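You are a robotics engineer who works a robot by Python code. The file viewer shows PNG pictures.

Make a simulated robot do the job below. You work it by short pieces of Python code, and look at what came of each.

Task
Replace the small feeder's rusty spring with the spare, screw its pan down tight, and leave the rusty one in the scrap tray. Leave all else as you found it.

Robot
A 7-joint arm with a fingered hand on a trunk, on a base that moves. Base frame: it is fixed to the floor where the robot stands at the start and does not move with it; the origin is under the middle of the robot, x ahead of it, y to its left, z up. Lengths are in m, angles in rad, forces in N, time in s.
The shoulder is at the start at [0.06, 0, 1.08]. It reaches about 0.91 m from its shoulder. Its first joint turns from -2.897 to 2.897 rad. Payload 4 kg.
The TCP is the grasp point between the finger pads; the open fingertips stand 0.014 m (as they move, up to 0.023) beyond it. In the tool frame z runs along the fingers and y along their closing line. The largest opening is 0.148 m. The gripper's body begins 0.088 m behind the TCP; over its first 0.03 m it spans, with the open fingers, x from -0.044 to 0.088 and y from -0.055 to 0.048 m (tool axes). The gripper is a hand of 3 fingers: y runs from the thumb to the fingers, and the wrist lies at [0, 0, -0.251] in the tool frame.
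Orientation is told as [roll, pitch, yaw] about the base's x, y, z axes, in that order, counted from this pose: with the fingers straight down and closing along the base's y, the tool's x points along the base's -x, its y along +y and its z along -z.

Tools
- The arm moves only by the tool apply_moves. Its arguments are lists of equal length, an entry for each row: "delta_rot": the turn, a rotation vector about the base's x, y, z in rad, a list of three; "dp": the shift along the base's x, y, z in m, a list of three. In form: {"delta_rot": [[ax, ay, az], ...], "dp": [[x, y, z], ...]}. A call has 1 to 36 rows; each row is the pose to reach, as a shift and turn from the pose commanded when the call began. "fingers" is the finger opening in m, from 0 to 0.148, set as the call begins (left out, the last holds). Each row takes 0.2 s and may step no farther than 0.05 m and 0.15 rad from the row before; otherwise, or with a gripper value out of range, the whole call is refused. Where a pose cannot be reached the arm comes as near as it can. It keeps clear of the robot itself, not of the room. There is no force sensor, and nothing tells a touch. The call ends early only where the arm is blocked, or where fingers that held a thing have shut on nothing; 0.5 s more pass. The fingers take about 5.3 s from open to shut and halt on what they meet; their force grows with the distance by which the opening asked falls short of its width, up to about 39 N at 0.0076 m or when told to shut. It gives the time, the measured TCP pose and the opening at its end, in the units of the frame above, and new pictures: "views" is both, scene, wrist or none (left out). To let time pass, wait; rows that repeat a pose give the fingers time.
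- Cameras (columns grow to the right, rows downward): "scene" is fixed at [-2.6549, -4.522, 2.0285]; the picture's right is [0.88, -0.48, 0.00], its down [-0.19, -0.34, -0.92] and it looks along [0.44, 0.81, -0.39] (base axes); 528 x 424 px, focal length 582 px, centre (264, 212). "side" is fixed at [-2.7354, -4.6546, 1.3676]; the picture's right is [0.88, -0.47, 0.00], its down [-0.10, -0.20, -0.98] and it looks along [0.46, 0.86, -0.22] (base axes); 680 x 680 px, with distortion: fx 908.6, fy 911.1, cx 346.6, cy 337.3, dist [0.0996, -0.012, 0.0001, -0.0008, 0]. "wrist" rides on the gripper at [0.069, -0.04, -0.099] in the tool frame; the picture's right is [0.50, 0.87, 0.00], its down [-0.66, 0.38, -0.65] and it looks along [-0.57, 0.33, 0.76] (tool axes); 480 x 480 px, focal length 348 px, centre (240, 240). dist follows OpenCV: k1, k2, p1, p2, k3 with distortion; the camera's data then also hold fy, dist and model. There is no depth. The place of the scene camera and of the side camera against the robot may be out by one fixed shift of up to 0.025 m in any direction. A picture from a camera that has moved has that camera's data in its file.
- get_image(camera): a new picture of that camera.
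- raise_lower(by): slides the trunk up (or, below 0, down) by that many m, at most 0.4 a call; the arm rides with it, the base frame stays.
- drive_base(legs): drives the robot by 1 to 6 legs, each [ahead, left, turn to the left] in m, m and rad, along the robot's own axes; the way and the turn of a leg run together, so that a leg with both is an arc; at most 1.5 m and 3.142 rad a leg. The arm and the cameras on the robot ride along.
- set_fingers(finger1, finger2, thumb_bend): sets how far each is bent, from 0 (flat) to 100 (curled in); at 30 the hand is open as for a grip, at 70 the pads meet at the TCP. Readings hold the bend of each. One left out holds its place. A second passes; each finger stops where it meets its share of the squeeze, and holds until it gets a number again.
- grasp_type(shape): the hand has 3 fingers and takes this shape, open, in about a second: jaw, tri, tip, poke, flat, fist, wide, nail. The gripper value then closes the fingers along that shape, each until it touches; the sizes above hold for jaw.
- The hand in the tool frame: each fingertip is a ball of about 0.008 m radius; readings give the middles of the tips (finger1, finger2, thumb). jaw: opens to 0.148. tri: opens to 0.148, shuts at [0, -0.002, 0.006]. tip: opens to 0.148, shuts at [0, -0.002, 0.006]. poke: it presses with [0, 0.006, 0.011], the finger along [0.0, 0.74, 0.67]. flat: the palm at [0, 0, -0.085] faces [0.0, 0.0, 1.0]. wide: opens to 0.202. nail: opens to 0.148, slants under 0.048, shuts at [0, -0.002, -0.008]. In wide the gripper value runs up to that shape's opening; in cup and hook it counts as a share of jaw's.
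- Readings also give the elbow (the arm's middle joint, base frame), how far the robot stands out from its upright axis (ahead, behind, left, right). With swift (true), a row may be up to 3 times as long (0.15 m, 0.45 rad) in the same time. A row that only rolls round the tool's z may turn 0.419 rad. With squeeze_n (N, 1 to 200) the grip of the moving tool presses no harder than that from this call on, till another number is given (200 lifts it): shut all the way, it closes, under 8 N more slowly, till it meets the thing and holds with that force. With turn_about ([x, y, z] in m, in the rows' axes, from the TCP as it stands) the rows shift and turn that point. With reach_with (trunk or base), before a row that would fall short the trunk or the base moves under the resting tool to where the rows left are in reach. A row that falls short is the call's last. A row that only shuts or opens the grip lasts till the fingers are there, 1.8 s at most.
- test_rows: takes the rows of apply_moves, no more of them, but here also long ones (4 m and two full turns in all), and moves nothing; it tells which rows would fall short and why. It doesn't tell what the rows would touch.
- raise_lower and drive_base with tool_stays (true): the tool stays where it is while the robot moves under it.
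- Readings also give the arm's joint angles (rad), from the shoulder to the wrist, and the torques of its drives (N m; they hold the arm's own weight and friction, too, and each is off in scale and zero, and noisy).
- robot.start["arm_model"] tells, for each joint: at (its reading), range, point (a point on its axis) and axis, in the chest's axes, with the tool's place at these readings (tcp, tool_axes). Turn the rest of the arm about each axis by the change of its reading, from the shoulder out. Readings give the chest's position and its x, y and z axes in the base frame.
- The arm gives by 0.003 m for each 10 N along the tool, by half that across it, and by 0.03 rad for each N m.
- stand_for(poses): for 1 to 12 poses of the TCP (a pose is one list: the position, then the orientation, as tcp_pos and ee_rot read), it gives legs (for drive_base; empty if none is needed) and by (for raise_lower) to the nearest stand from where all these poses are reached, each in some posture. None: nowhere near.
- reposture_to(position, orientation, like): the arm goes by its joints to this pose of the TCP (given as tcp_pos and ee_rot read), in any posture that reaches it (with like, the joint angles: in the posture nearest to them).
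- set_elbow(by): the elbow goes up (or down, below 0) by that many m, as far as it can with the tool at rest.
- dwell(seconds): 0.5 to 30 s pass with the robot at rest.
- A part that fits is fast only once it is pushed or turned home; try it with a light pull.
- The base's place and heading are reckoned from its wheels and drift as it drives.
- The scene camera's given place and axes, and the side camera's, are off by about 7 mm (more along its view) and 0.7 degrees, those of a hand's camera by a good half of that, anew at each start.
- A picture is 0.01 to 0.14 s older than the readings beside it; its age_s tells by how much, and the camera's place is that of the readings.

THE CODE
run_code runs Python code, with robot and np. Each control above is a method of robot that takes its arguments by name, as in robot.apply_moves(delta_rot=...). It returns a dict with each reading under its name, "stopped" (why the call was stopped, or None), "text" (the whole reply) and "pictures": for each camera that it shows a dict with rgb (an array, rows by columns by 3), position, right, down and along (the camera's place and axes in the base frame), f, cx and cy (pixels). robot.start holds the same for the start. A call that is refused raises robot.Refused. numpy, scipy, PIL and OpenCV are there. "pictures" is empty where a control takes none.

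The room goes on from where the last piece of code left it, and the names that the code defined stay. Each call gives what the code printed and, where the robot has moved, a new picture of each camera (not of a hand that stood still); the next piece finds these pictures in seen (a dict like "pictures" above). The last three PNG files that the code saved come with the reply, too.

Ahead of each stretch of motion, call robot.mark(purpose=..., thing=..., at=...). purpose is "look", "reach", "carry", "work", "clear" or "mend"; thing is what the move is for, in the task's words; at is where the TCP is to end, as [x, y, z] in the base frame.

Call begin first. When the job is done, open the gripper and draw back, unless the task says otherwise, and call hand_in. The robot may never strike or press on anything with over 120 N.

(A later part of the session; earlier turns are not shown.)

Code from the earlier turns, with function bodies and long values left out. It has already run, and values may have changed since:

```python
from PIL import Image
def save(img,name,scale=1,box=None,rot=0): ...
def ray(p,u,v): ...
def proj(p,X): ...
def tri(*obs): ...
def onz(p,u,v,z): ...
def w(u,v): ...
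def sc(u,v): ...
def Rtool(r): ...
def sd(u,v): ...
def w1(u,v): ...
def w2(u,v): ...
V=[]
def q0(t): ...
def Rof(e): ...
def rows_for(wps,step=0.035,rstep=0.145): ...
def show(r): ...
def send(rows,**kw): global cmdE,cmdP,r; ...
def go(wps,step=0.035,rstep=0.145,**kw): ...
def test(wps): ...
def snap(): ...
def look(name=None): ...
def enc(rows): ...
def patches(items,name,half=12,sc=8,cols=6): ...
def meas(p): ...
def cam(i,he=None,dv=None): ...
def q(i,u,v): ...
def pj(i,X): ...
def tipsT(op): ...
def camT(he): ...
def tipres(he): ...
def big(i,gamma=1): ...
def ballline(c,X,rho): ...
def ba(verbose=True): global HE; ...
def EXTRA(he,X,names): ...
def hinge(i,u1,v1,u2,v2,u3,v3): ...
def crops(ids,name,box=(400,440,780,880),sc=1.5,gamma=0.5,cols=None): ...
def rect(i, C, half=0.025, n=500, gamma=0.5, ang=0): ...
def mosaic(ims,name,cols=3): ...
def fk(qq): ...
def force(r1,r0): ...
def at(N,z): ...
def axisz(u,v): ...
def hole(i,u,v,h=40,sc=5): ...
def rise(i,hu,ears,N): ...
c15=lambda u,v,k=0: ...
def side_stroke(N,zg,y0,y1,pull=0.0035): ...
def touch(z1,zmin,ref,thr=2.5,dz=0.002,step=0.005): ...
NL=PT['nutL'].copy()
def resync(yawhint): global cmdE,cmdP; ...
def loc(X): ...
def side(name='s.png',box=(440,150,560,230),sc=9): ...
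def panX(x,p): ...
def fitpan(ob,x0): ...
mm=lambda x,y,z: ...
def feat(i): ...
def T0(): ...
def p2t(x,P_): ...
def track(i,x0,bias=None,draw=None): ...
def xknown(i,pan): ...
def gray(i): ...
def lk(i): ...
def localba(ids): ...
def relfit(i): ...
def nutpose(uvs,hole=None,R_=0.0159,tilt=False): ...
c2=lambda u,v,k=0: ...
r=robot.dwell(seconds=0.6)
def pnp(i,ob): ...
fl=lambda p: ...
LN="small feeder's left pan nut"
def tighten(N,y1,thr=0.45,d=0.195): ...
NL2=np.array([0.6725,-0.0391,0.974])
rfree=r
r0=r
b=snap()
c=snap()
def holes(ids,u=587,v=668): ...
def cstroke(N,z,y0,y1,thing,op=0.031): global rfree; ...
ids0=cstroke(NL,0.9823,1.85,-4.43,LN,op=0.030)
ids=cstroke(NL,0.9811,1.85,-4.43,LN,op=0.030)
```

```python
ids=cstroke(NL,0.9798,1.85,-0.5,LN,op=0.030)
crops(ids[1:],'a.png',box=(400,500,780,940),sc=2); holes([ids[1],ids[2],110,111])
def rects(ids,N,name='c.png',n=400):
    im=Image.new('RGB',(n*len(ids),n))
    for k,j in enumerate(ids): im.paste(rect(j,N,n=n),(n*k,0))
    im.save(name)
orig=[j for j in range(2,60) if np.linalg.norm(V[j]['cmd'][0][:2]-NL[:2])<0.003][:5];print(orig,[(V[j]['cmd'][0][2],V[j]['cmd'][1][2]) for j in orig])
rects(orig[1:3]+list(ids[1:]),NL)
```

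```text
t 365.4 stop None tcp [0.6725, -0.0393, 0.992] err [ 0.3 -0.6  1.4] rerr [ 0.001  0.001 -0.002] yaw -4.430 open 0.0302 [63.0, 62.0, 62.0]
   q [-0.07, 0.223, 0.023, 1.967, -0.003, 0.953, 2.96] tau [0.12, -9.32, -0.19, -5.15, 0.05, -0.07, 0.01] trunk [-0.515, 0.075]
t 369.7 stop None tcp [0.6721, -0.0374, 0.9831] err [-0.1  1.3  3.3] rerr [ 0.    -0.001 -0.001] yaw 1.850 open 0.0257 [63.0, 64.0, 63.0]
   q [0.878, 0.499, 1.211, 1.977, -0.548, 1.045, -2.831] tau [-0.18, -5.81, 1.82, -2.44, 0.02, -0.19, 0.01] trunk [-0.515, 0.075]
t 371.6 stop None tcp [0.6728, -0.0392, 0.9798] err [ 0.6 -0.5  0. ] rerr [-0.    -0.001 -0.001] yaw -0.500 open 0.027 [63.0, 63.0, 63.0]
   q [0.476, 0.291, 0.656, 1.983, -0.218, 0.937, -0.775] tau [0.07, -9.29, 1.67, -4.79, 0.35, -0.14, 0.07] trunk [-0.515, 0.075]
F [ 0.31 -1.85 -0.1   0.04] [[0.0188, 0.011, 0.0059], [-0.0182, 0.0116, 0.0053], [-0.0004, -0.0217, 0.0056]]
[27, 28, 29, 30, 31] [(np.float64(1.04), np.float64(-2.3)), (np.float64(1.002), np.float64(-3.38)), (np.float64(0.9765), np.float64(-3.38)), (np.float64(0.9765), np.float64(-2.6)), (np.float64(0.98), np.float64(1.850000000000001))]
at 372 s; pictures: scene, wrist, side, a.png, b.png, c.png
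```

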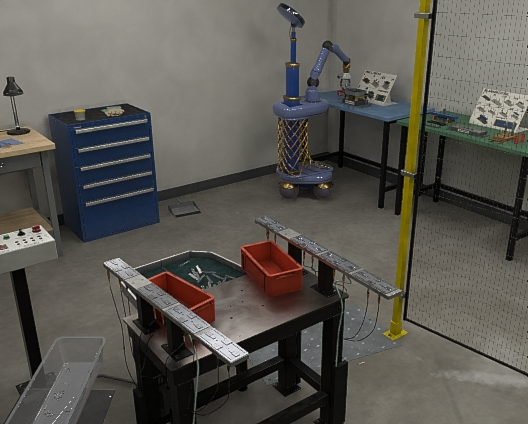

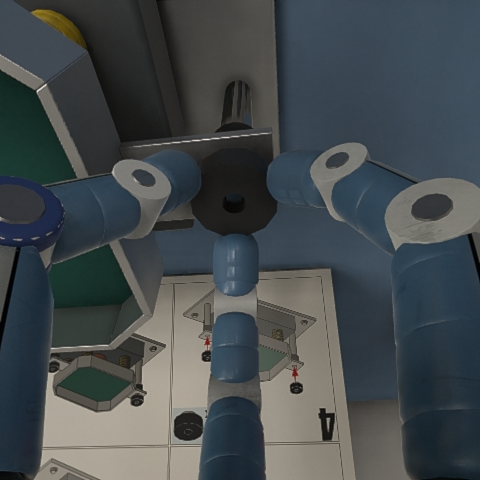

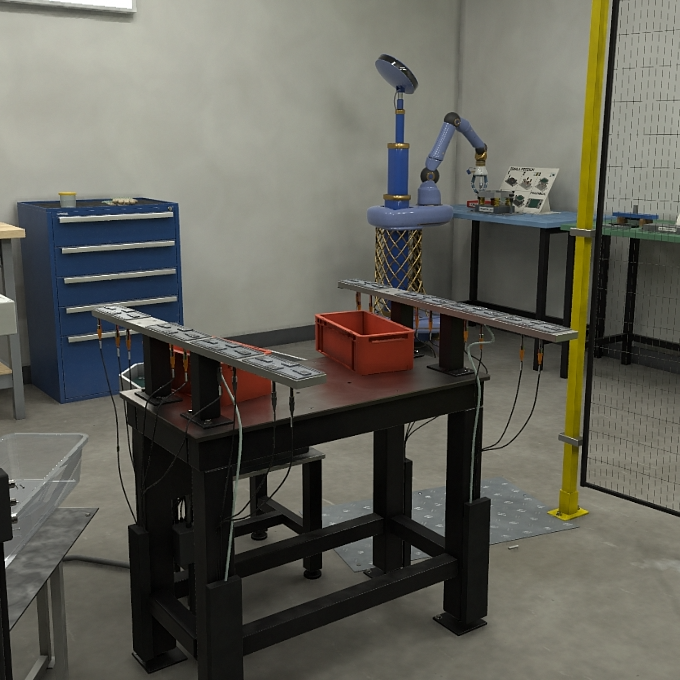

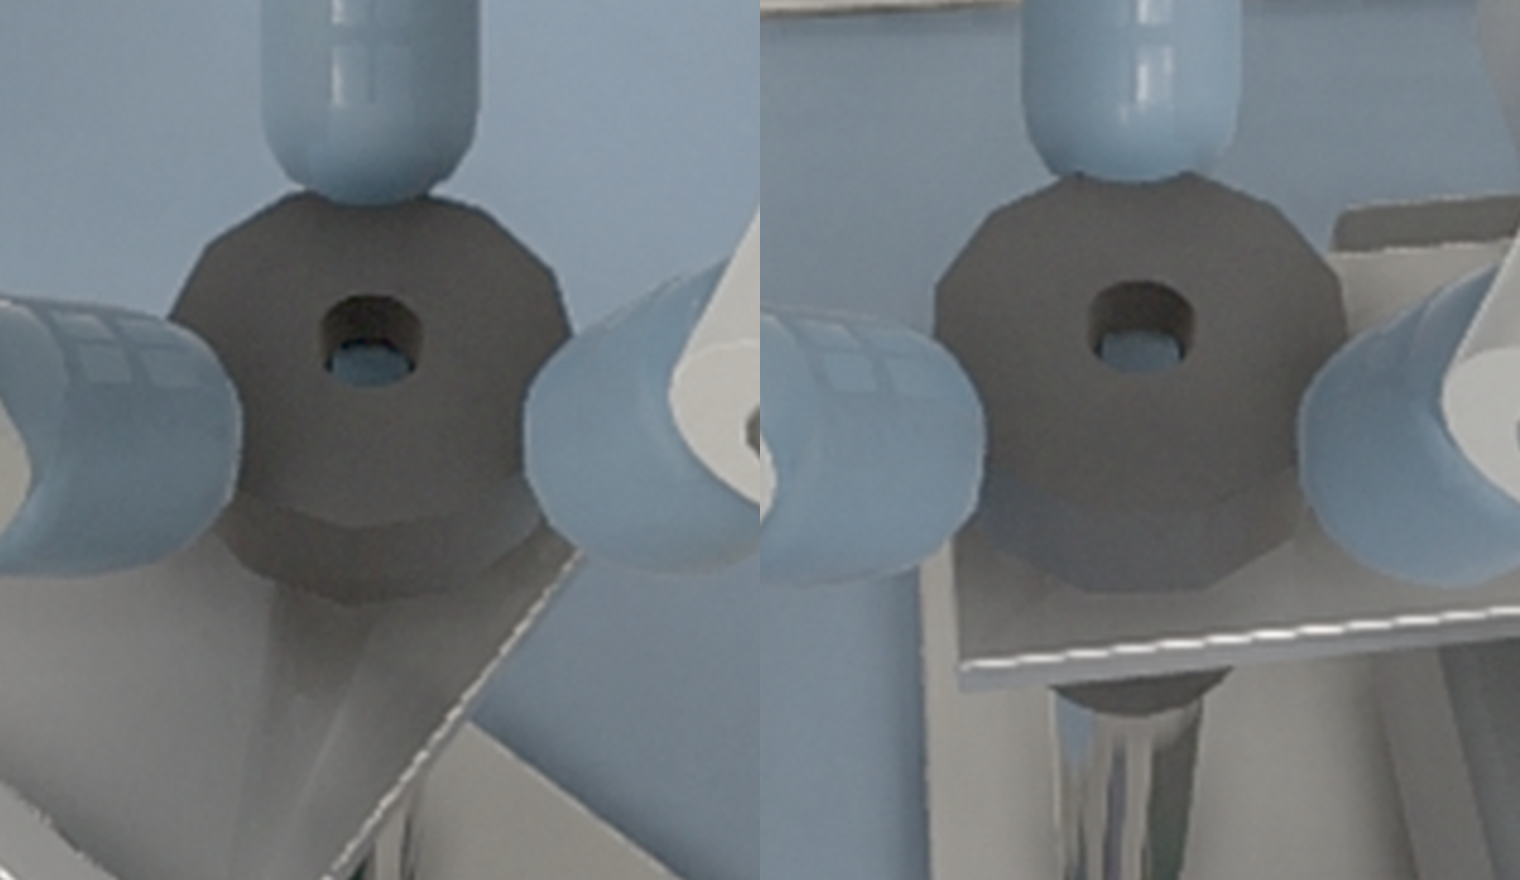

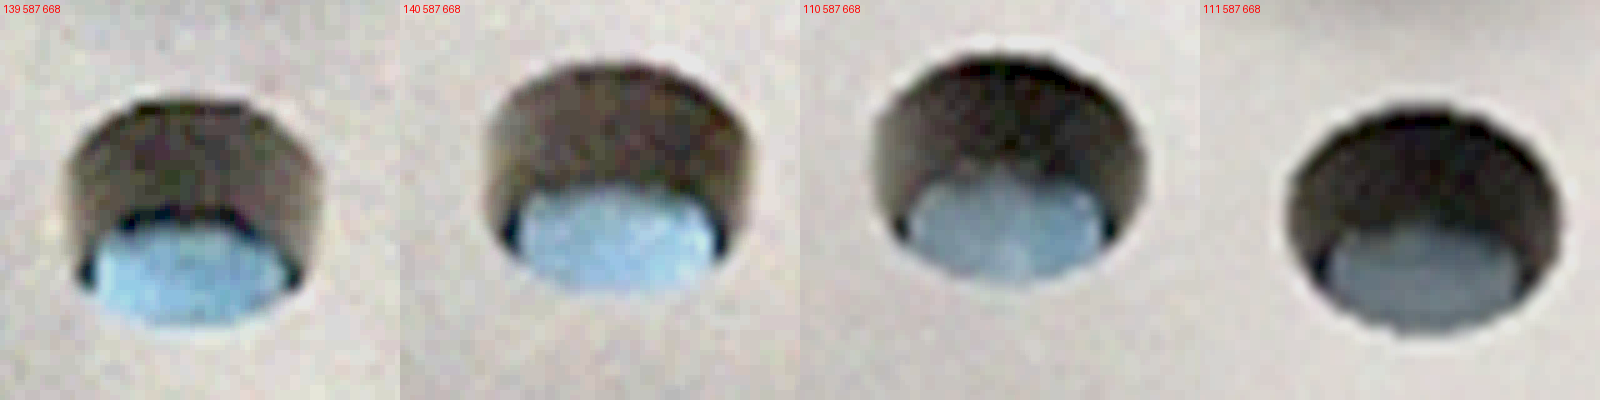

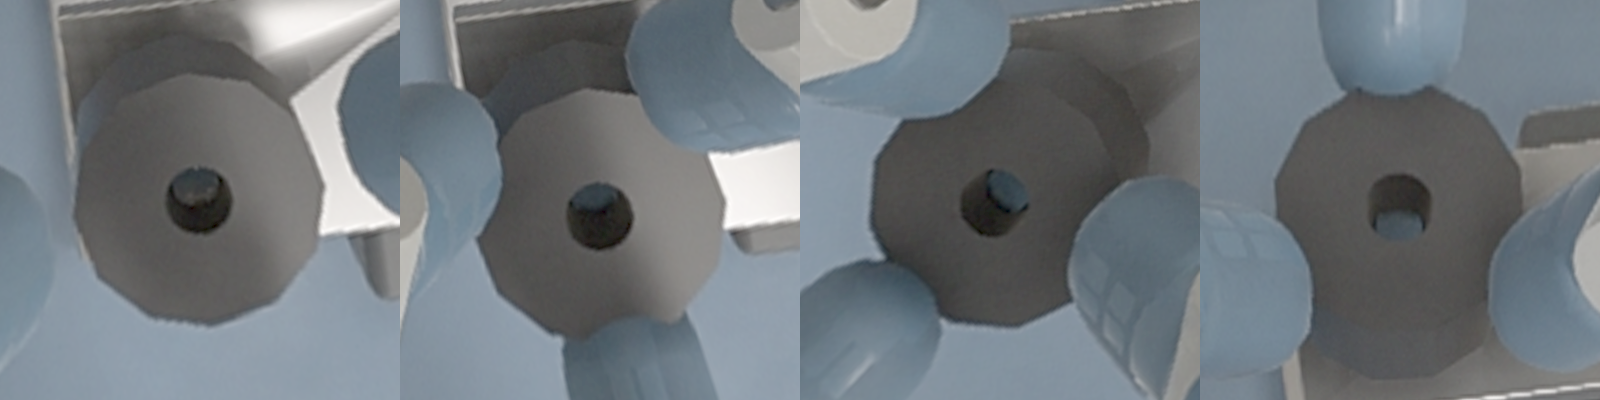

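```python
a=ids[2]
go([(None,-1.3)],rstep=0.2)
print('F',force(r,rfree),r['fingertips'])
b=snap(); crops([a,b],'a.png',box=(400,500,780,940),sc=2); rects([a,b],NL)
```

```text
t 372.9 stop None tcp [0.6724, -0.0384, 0.9827] err [0.2 0.3 2.9] rerr [ 0.001 -0.002 -0.002] yaw -1.300 open 0.0265 [66.0, 66.0, 63.0]
   q [0.346, 0.265, 0.503, 1.976, -0.157, 0.937, -0.03] tau [0.4, -6.36, 0.24, -2.09, 0.32, 0.46, 0.09] trunk [-0.515, 0.075]
F [ 2.33 -0.67  7.48  0.08] [[0.015, 0.0063, 0.0044], [-0.0124, 0.0113, 0.0043], [-0.0006, -0.0159, 0.0036]]
at 373 s; pictures: scene, wrist, side, a.png, c.png
```

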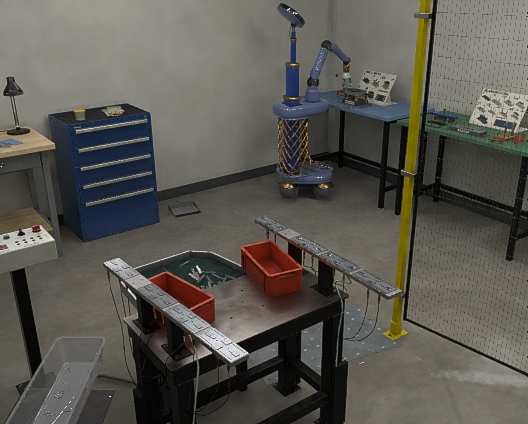

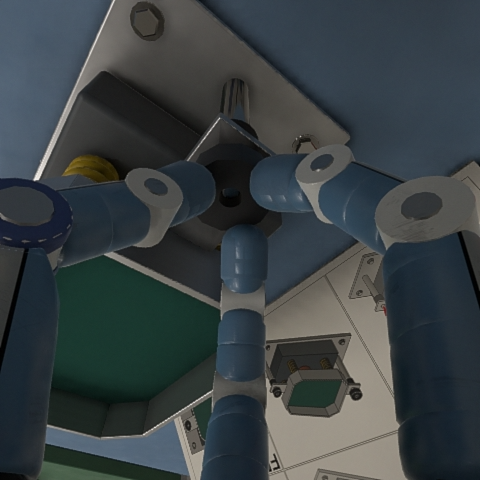

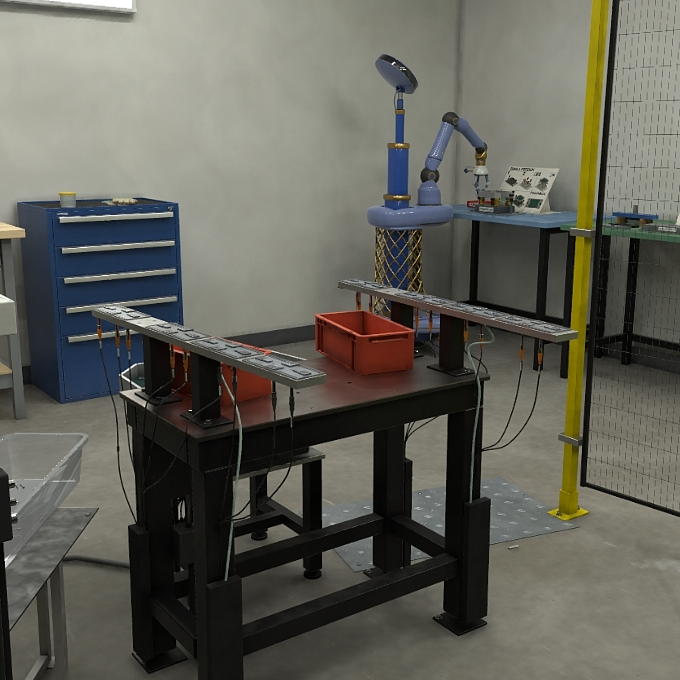

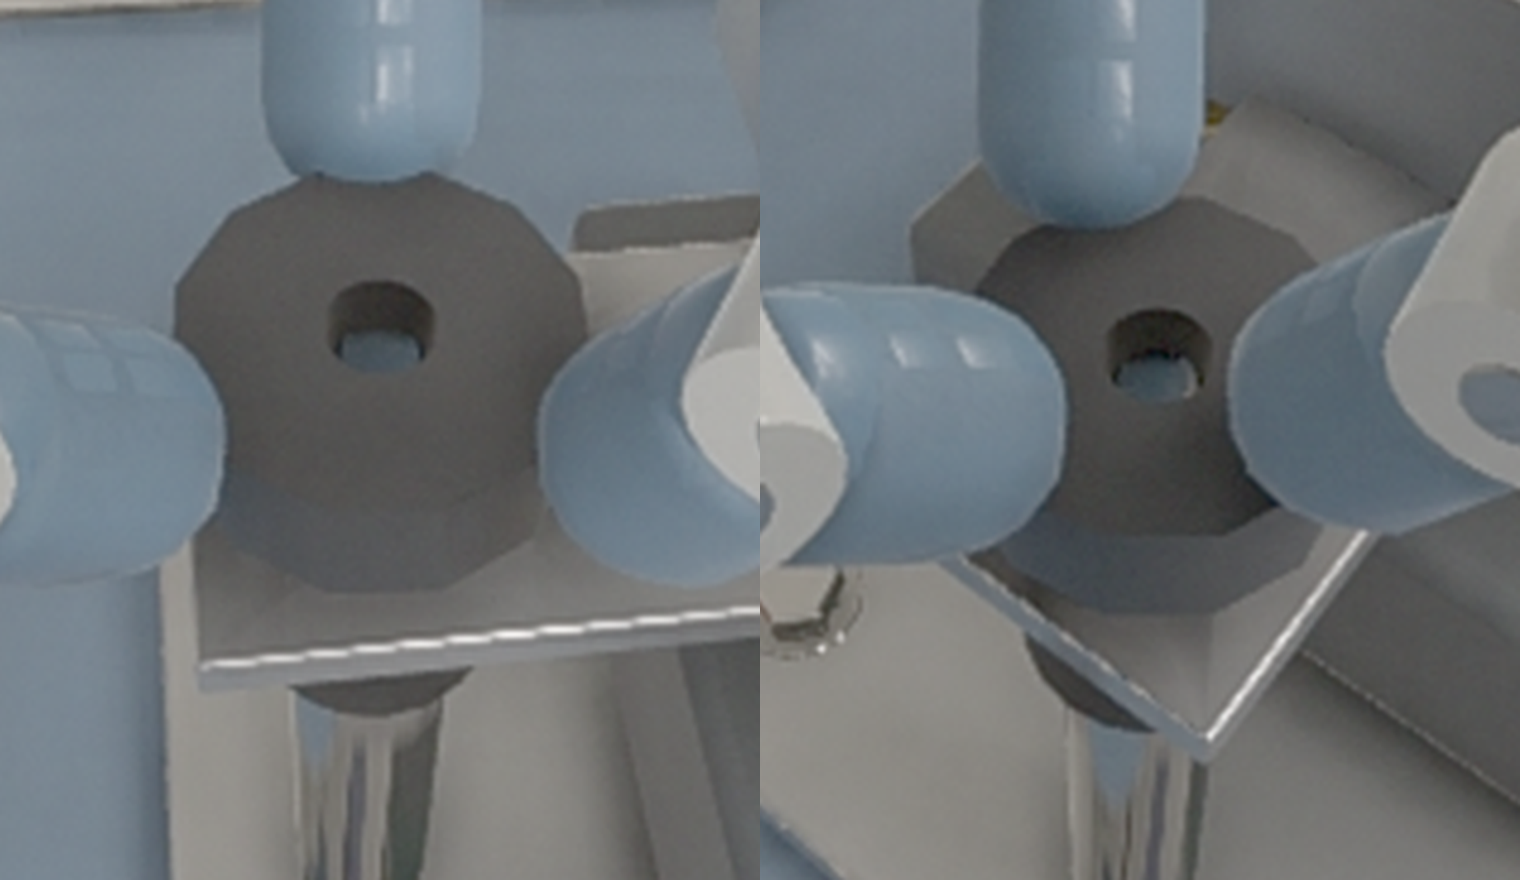

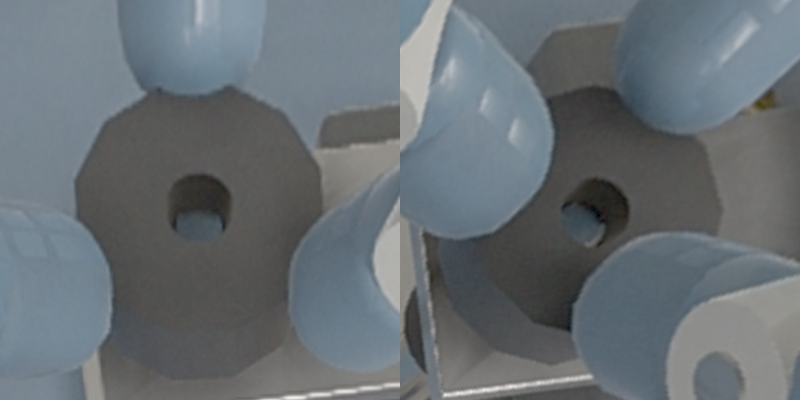

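```python
robot.mark(purpose='work',thing=LN,at=fl(at(NL,0.9758)))
go([(at(NL,0.990),None,0.004),(at(NL,0.990),-0.5)],fingers=0.039)
rfree=r
print([np.round(np.hypot(*f[:2]),4) for f in r['fingertips']])
a=snap()
assert min(np.hypot(*f[:2]) for f in r['fingertips'])>0.0252
go([(at(NL,0.9758),None,0.004)])
print('F',force(r,rfree))
go([(None,None)],fingers=0,squeeze_n=35)
print('F',force(r,rfree),r['fingertips'])
b=snap(); crops([a,b],'a.png',box=(400,500,780,940),sc=2); rects([28,a,b],NL,n=500)
```

```text
t 375.1 stop None tcp [0.6732, -0.0377, 0.9893] err [ 1.   1.  -0.7] rerr [ 0.001  0.002 -0.   ] yaw -0.500 open 0.0385 [59.0, 60.0, 60.0]
   q [0.48, 0.278, 0.66, 1.967, -0.206, 0.963, -0.787] tau [0.32, -8.41, 1.23, -4.76, 0.0, -0.03, 0.05] trunk [-0.515, 0.075]
[np.float64(0.028), np.float64(0.0285), np.float64(0.028)]
t 376.1 stop None tcp [0.6717, -0.0386, 0.9752] err [-0.5  0.1 -0.6] rerr [-0.001  0.003 -0.001] yaw -0.500 open 0.0385 [59.0, 60.0, 60.0]
   q [0.471, 0.298, 0.649, 1.991, -0.223, 0.925, -0.77] tau [-0.02, -9.47, 1.08, -4.45, 0.06, -0.04, 0.04] trunk [-0.515, 0.075]
F [ 0.25 -0.2  -1.22 -0.01]
t 377.4 stop None tcp [0.6722, -0.0391, 0.9743] err [ 0.  -0.4 -1.5] rerr [-0.001  0.003 -0.001] yaw -0.500 open 0.0257 [63.0, 63.0, 63.0]
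   q [0.471, 0.298, 0.649, 1.991, -0.225, 0.923, -0.77] tau [-0.66, -9.69, 2.12, -5.21, 0.5, -0.22, 0.02] trunk [-0.515, 0.075]
F [ 0.11 -2.45 -2.89 -0.02] [[0.019, 0.0097, 0.0066], [-0.0182, 0.0104, 0.0054], [0.0002, -0.0207, 0.0051]]
at 377 s; pictures: scene, wrist, side, a.png, c.png
```

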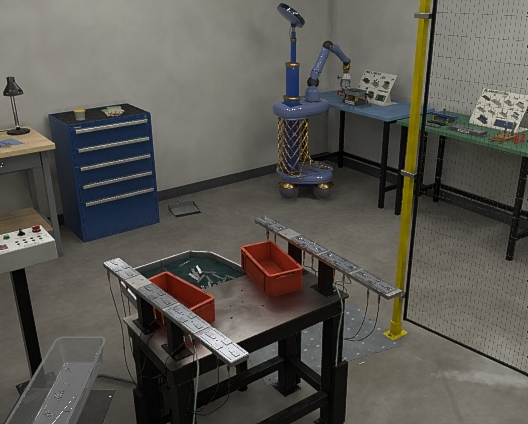

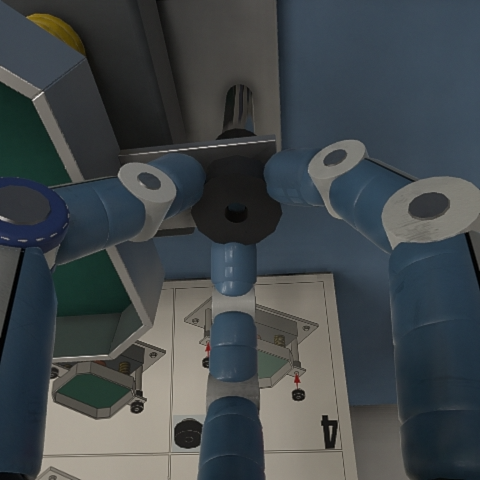

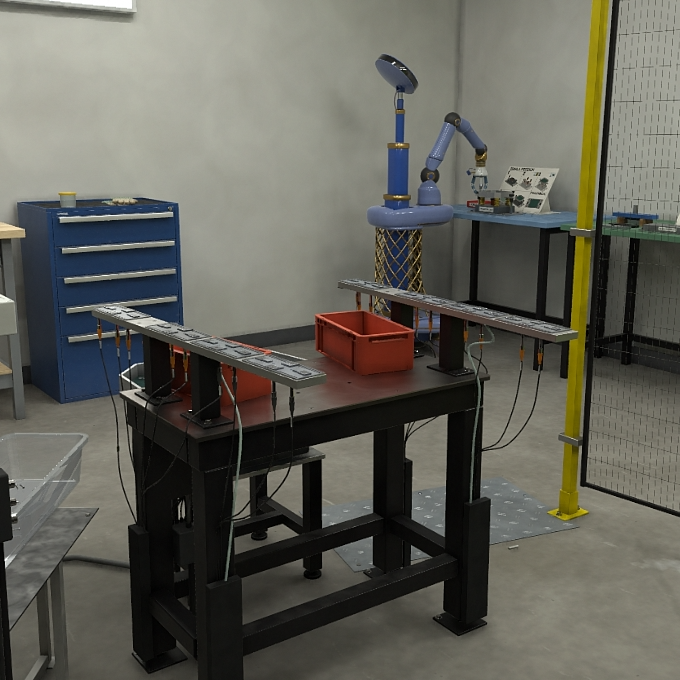

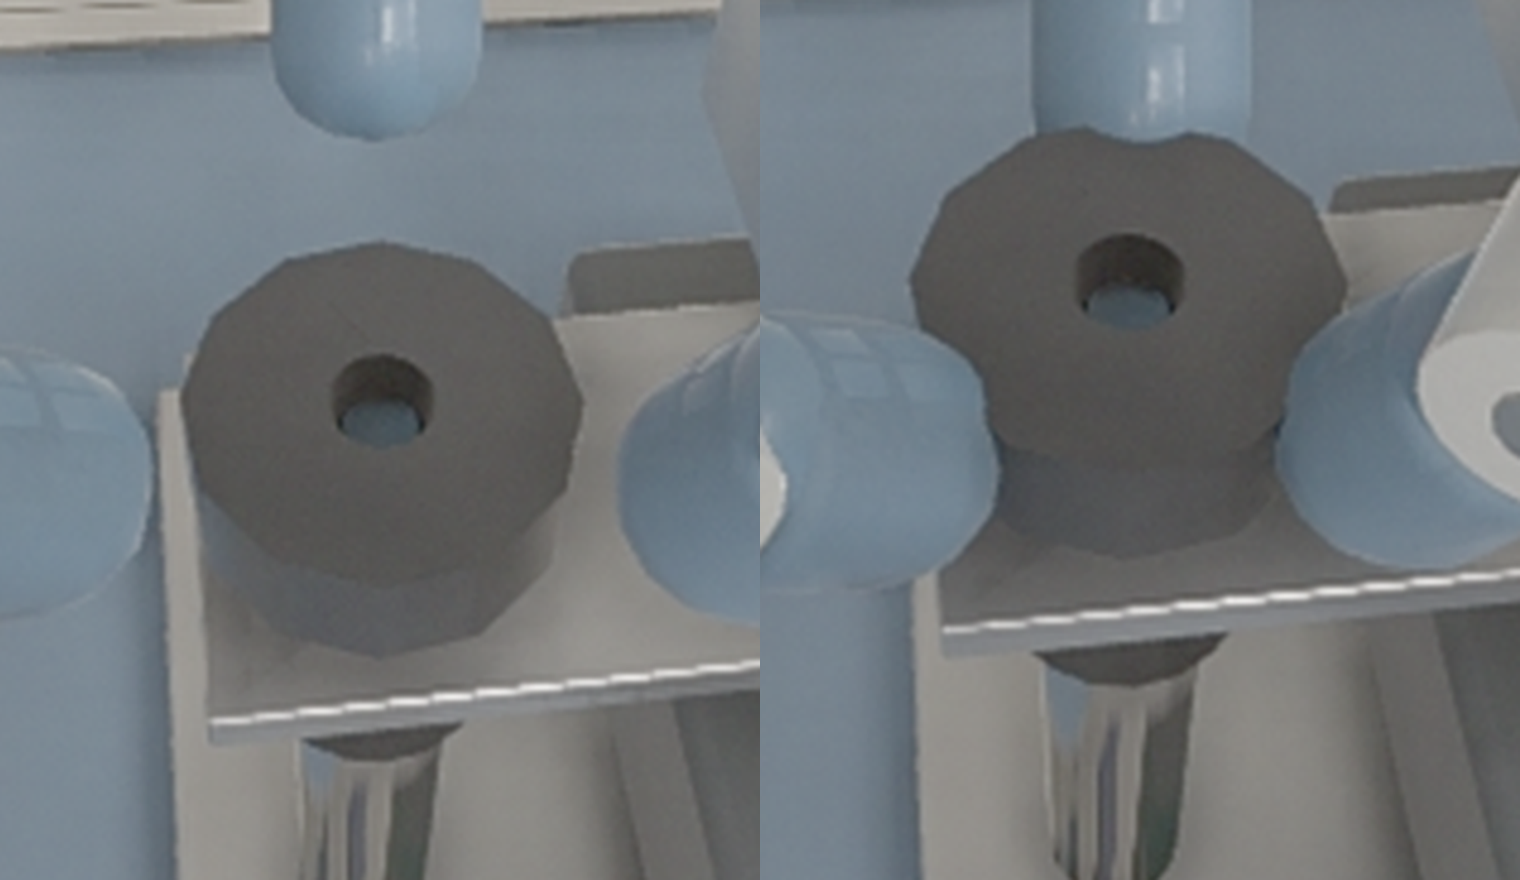

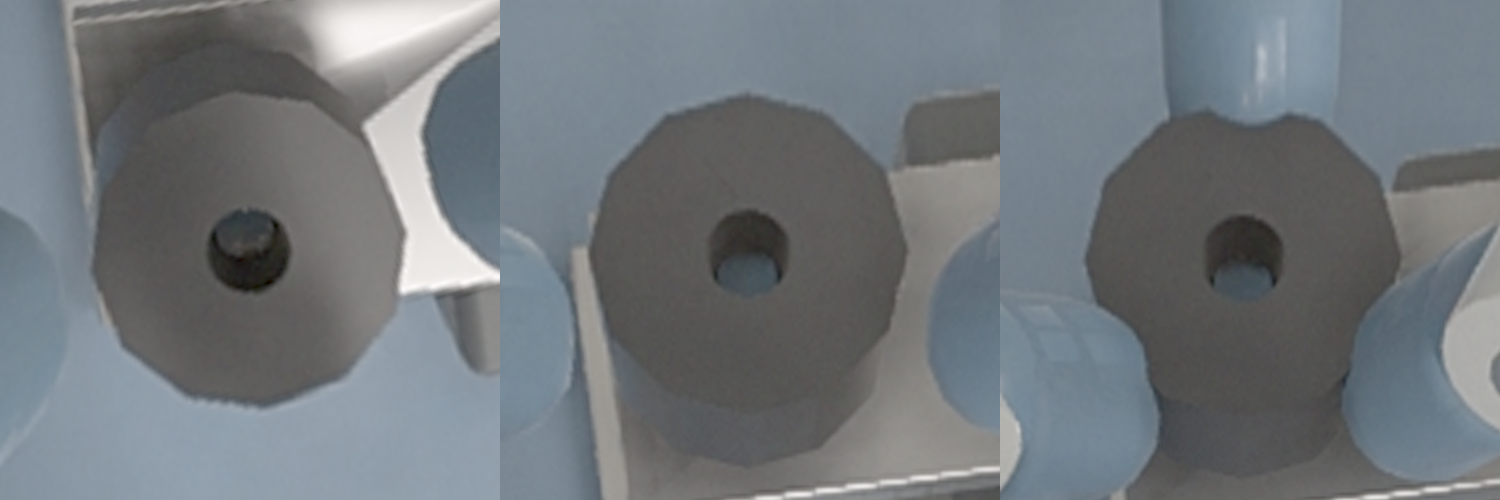

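```python
go([(None,-1.02)],rstep=0.11)
F=force(r,rfree);print('F',F,r['fingertips']);snap()
if F[3]<0.4: ids=tighten(NL,-1.30,thr=0.40,d=0.07)
else: ids=[len(V)-1]; rects(ids,NL)
crops([b,ids[-1]],'a.png',box=(400,500,780,940),sc=2)
```

```text
t 378.9 stop None tcp [0.6716, -0.0397, 0.9736] err [-0.6 -1.  -2.2] rerr [-0.003  0.005  0.01 ] yaw -1.020 open 0.0267 [64.0, 64.0, 63.0]
   q [0.384, 0.284, 0.546, 1.99, -0.187, 0.92, -0.295] tau [-1.73, -10.57, 3.02, -6.14, 1.21, -0.53, 0.25] trunk [-0.515, 0.075]
F [-0.45 -5.48 -5.23  0.21] [[0.0212, 0.0054, 0.0039], [-0.0137, 0.0148, 0.0046], [-0.0003, -0.0193, 0.0053]]
t 379.6 stop None tcp [0.6715, -0.0392, 0.9737] err [-0.7 -0.5 -2.1] rerr [0.001 0.003 0.011] yaw -1.090 open 0.0267 [64.0, 64.0, 63.0]
   q [0.374, 0.283, 0.534, 1.991, -0.18, 0.918, -0.234] tau [-1.64, -10.39, 2.6, -6.87, 1.03, -1.05, 0.39] trunk [-0.515, 0.075]
F [-2.8  -4.93 -4.12  0.34] [[0.0199, 0.0068, 0.0053], [-0.0151, 0.013, 0.0049], [-0.0003, -0.0193, 0.0053]]
t 380.3 stop None tcp [0.6717, -0.0384, 0.9747] err [-0.5  0.3 -1.1] rerr [-0.001  0.003  0.016] yaw -1.160 open 0.0267 [64.0, 64.0, 63.0]
   q [0.36, 0.279, 0.52, 1.991, -0.176, 0.916, -0.168] tau [-0.23, -10.73, 1.17, -6.55, 0.51, -0.56, 0.53] trunk [-0.515, 0.075]
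F [-1.65 -1.53 -4.96  0.48] [[0.0157, 0.0124, 0.005], [-0.0173, 0.0113, 0.0058], [-0.0003, -0.0193, 0.0053]]
at 380 s; pictures: scene, wrist, side, b.png, a.png
```

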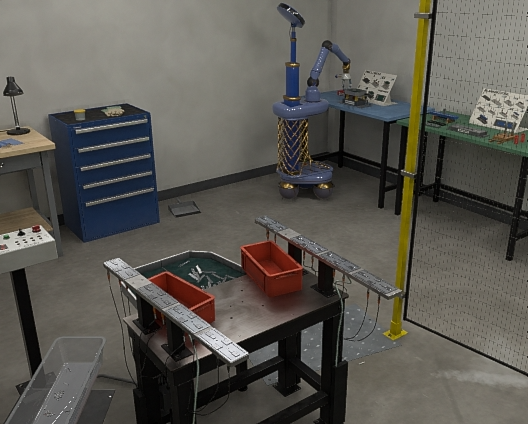

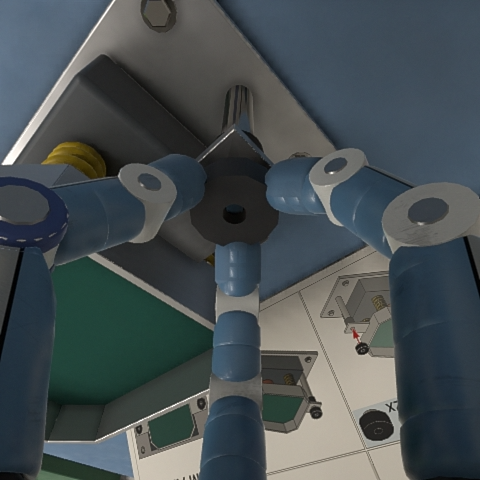

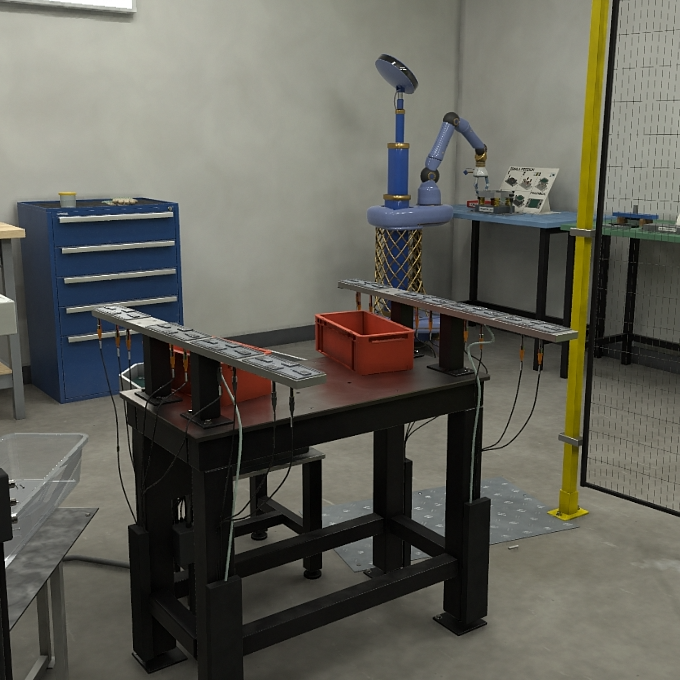

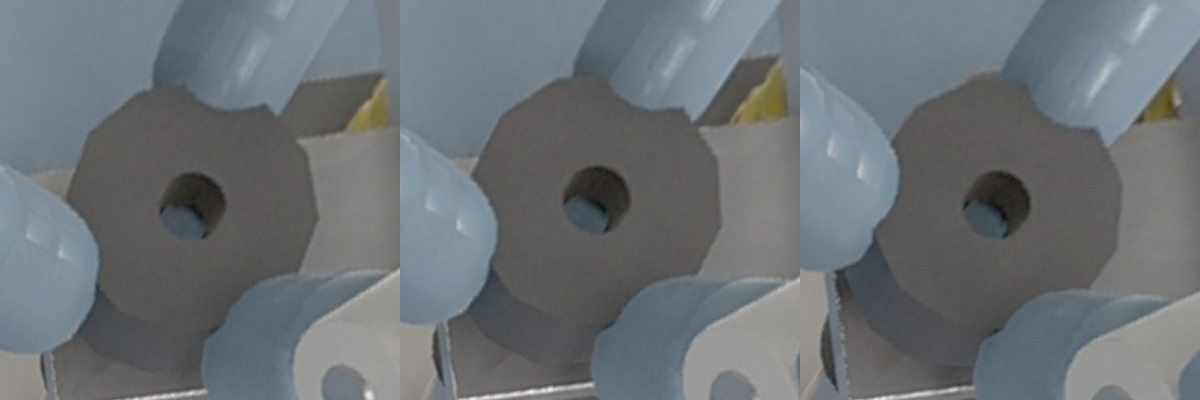

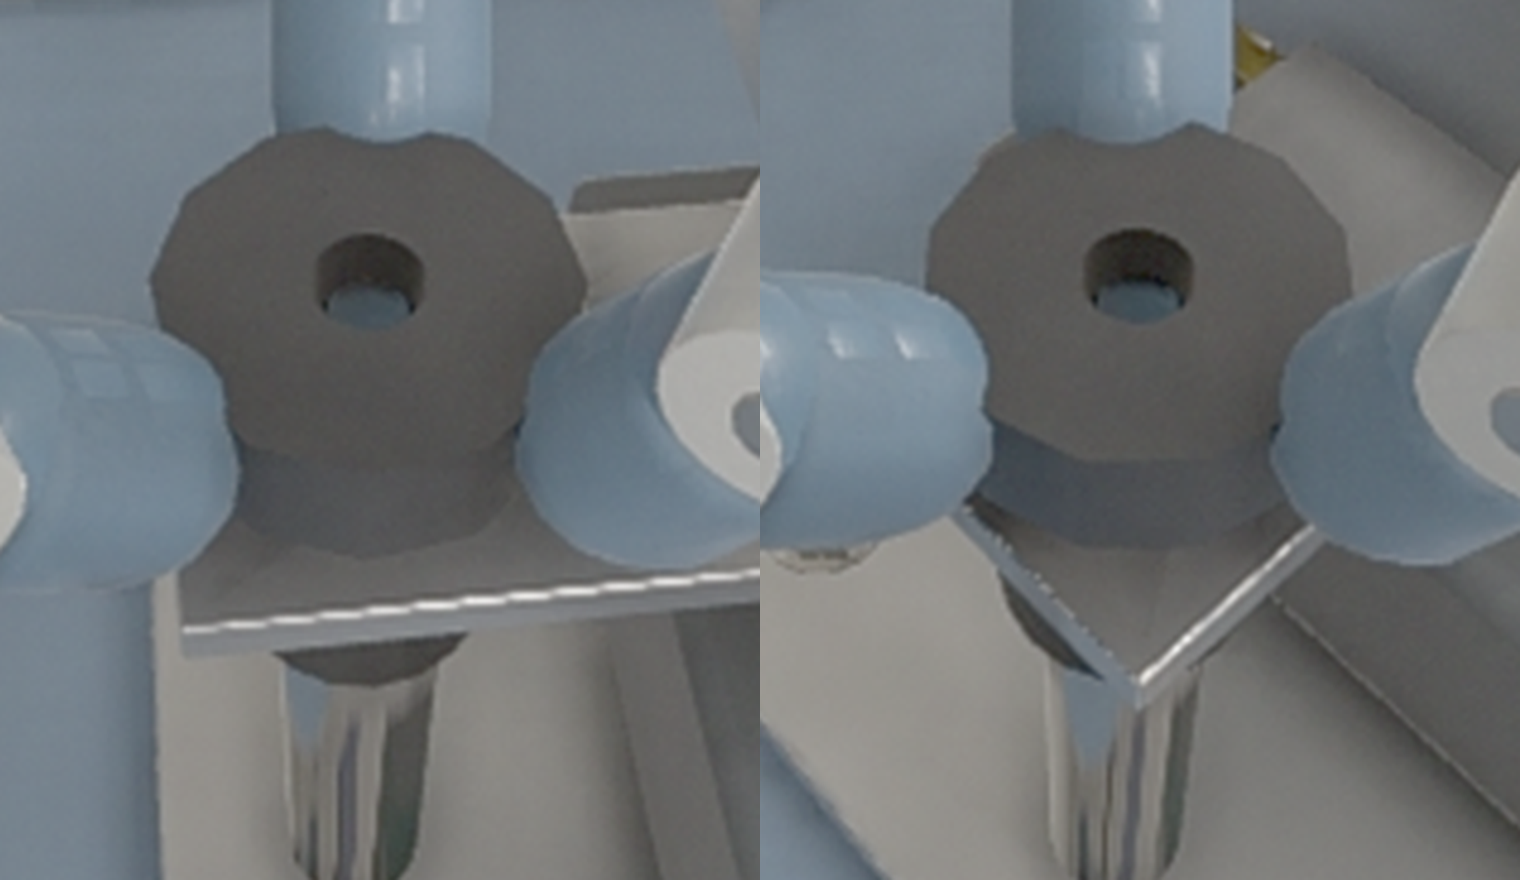

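```python
go([(None,-1.23)],rstep=0.04)
F=force(r,rfree);print('F',F,r['fingertips']);c=snap()
rects([28,ids[-1],c],NL,n=500); crops([ids[-1],c],'a.png',box=(400,500,780,940),sc=2)
```

```text
t 381.2 stop None tcp [0.672, -0.0385, 0.9747] err [-0.2  0.2 -1.1] rerr [-0.002  0.003  0.019] yaw -1.230 open 0.0266 [64.0, 64.0, 63.0]
   q [0.349, 0.281, 0.508, 1.988, -0.175, 0.918, -0.105] tau [0.86, -10.68, 0.18, -6.49, 0.19, -0.62, 0.55] trunk [-0.515, 0.075]
F [-2.33  0.32 -4.12  0.51] [[0.0157, 0.0116, 0.0046], [-0.0173, 0.0098, 0.0053], [-0.0006, -0.0199, 0.0058]]
at 381 s; pictures: scene, wrist, side, c.png, a.png
```

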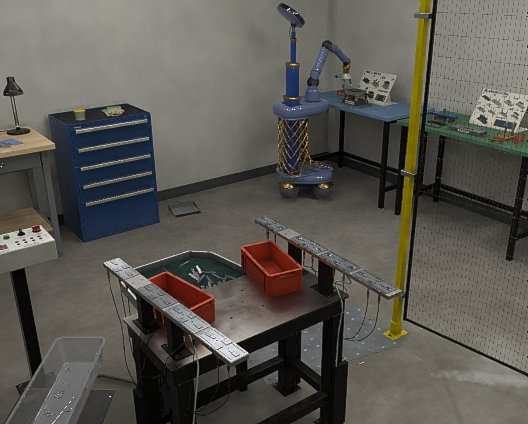

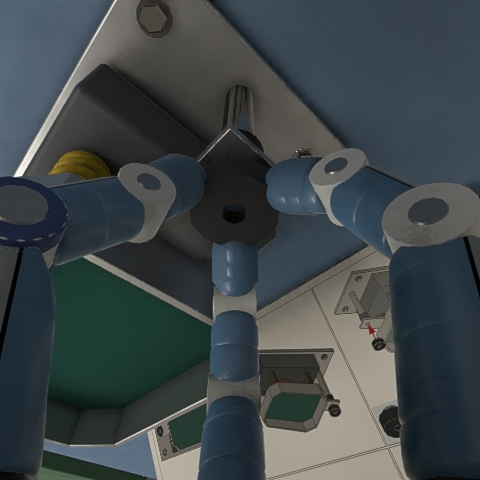

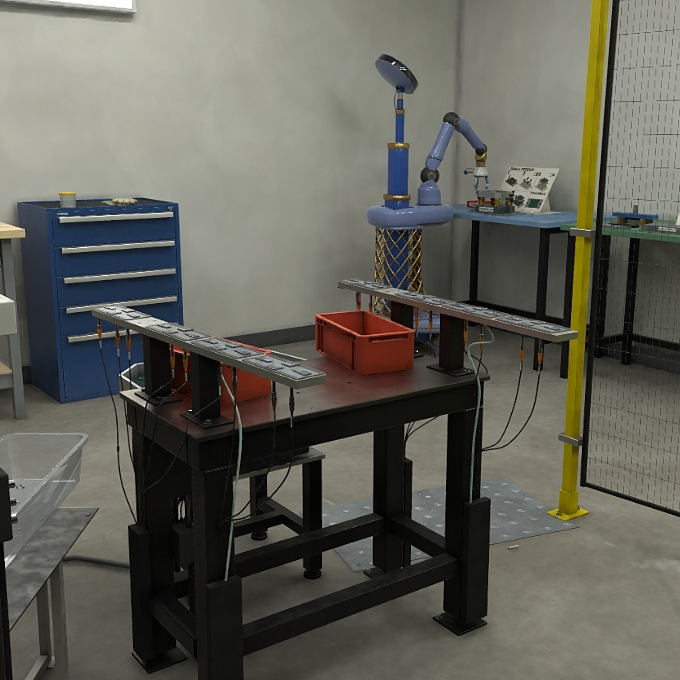

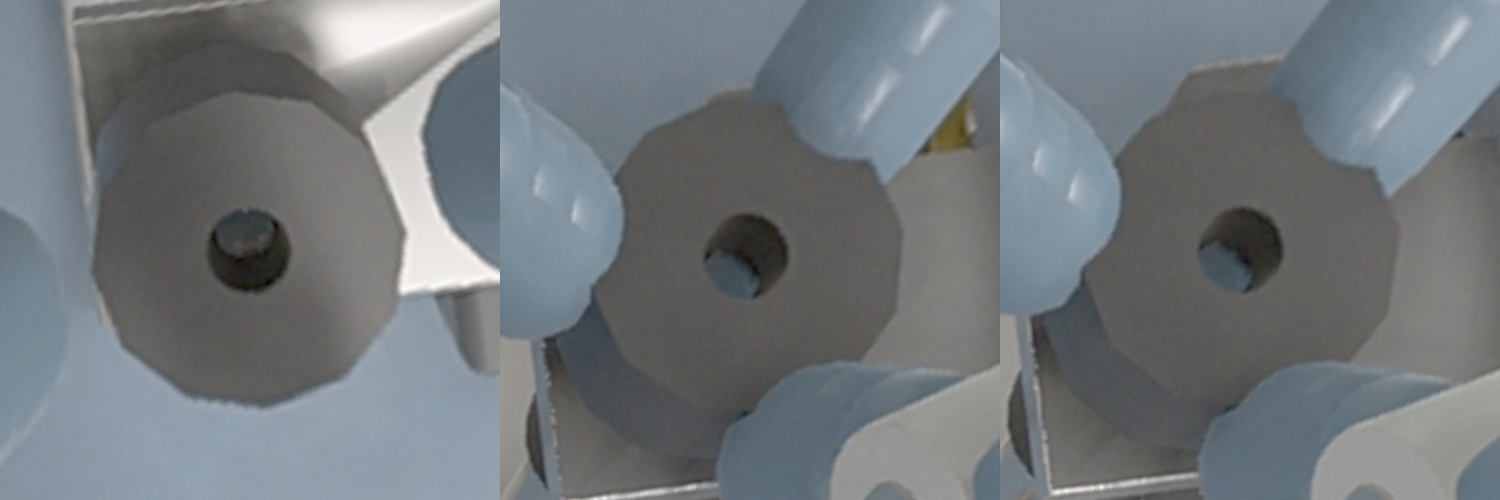

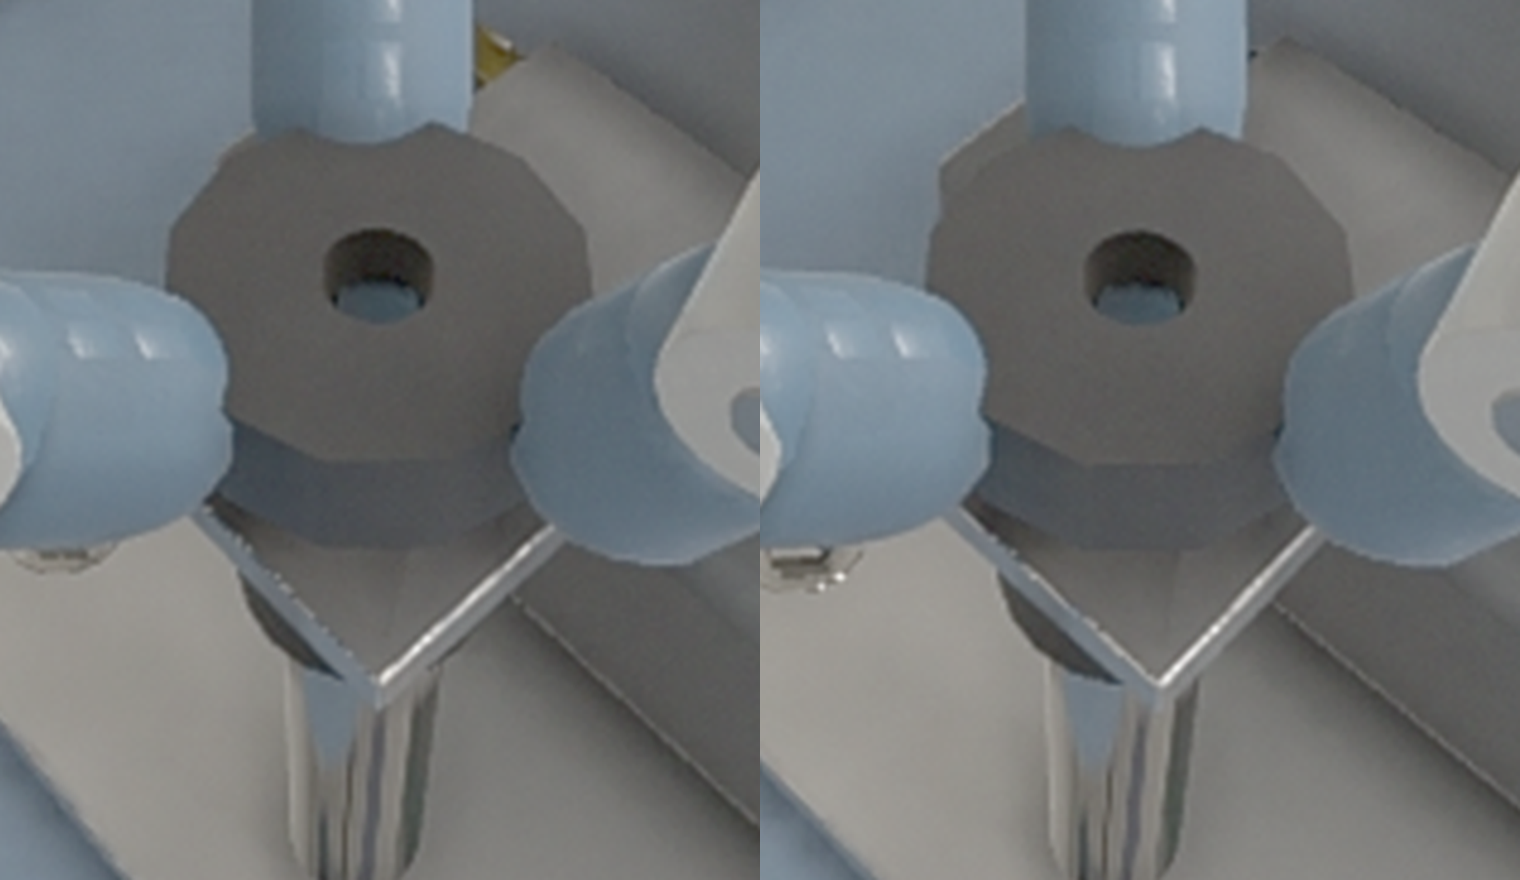

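```python
go([(None,-1.305)],rstep=0.04)
F=force(r,rfree);print('F',F,r['fingertips']);d=snap()
rects([28,c,d],NL,n=500); crops([c,d],'a.png',box=(400,500,780,940),sc=2)
```

```text
t 382.1 stop None tcp [0.6721, -0.0385, 0.9747] err [-0.1  0.2 -1.1] rerr [-0.001  0.004  0.016] yaw -1.305 open 0.0267 [64.0, 64.0, 63.0]
   q [0.339, 0.278, 0.494, 1.99, -0.164, 0.915, -0.037] tau [0.3, -9.92, 0.83, -5.91, 0.58, -0.32, 0.57] trunk [-0.515, 0.075]
F [-0.8  -1.2  -3.32  0.53] [[0.0172, 0.0114, 0.0056], [-0.0173, 0.0098, 0.0053], [-0.0006, -0.0199, 0.0058]]
at 382 s; pictures: scene, wrist, side, c.png, a.png
```

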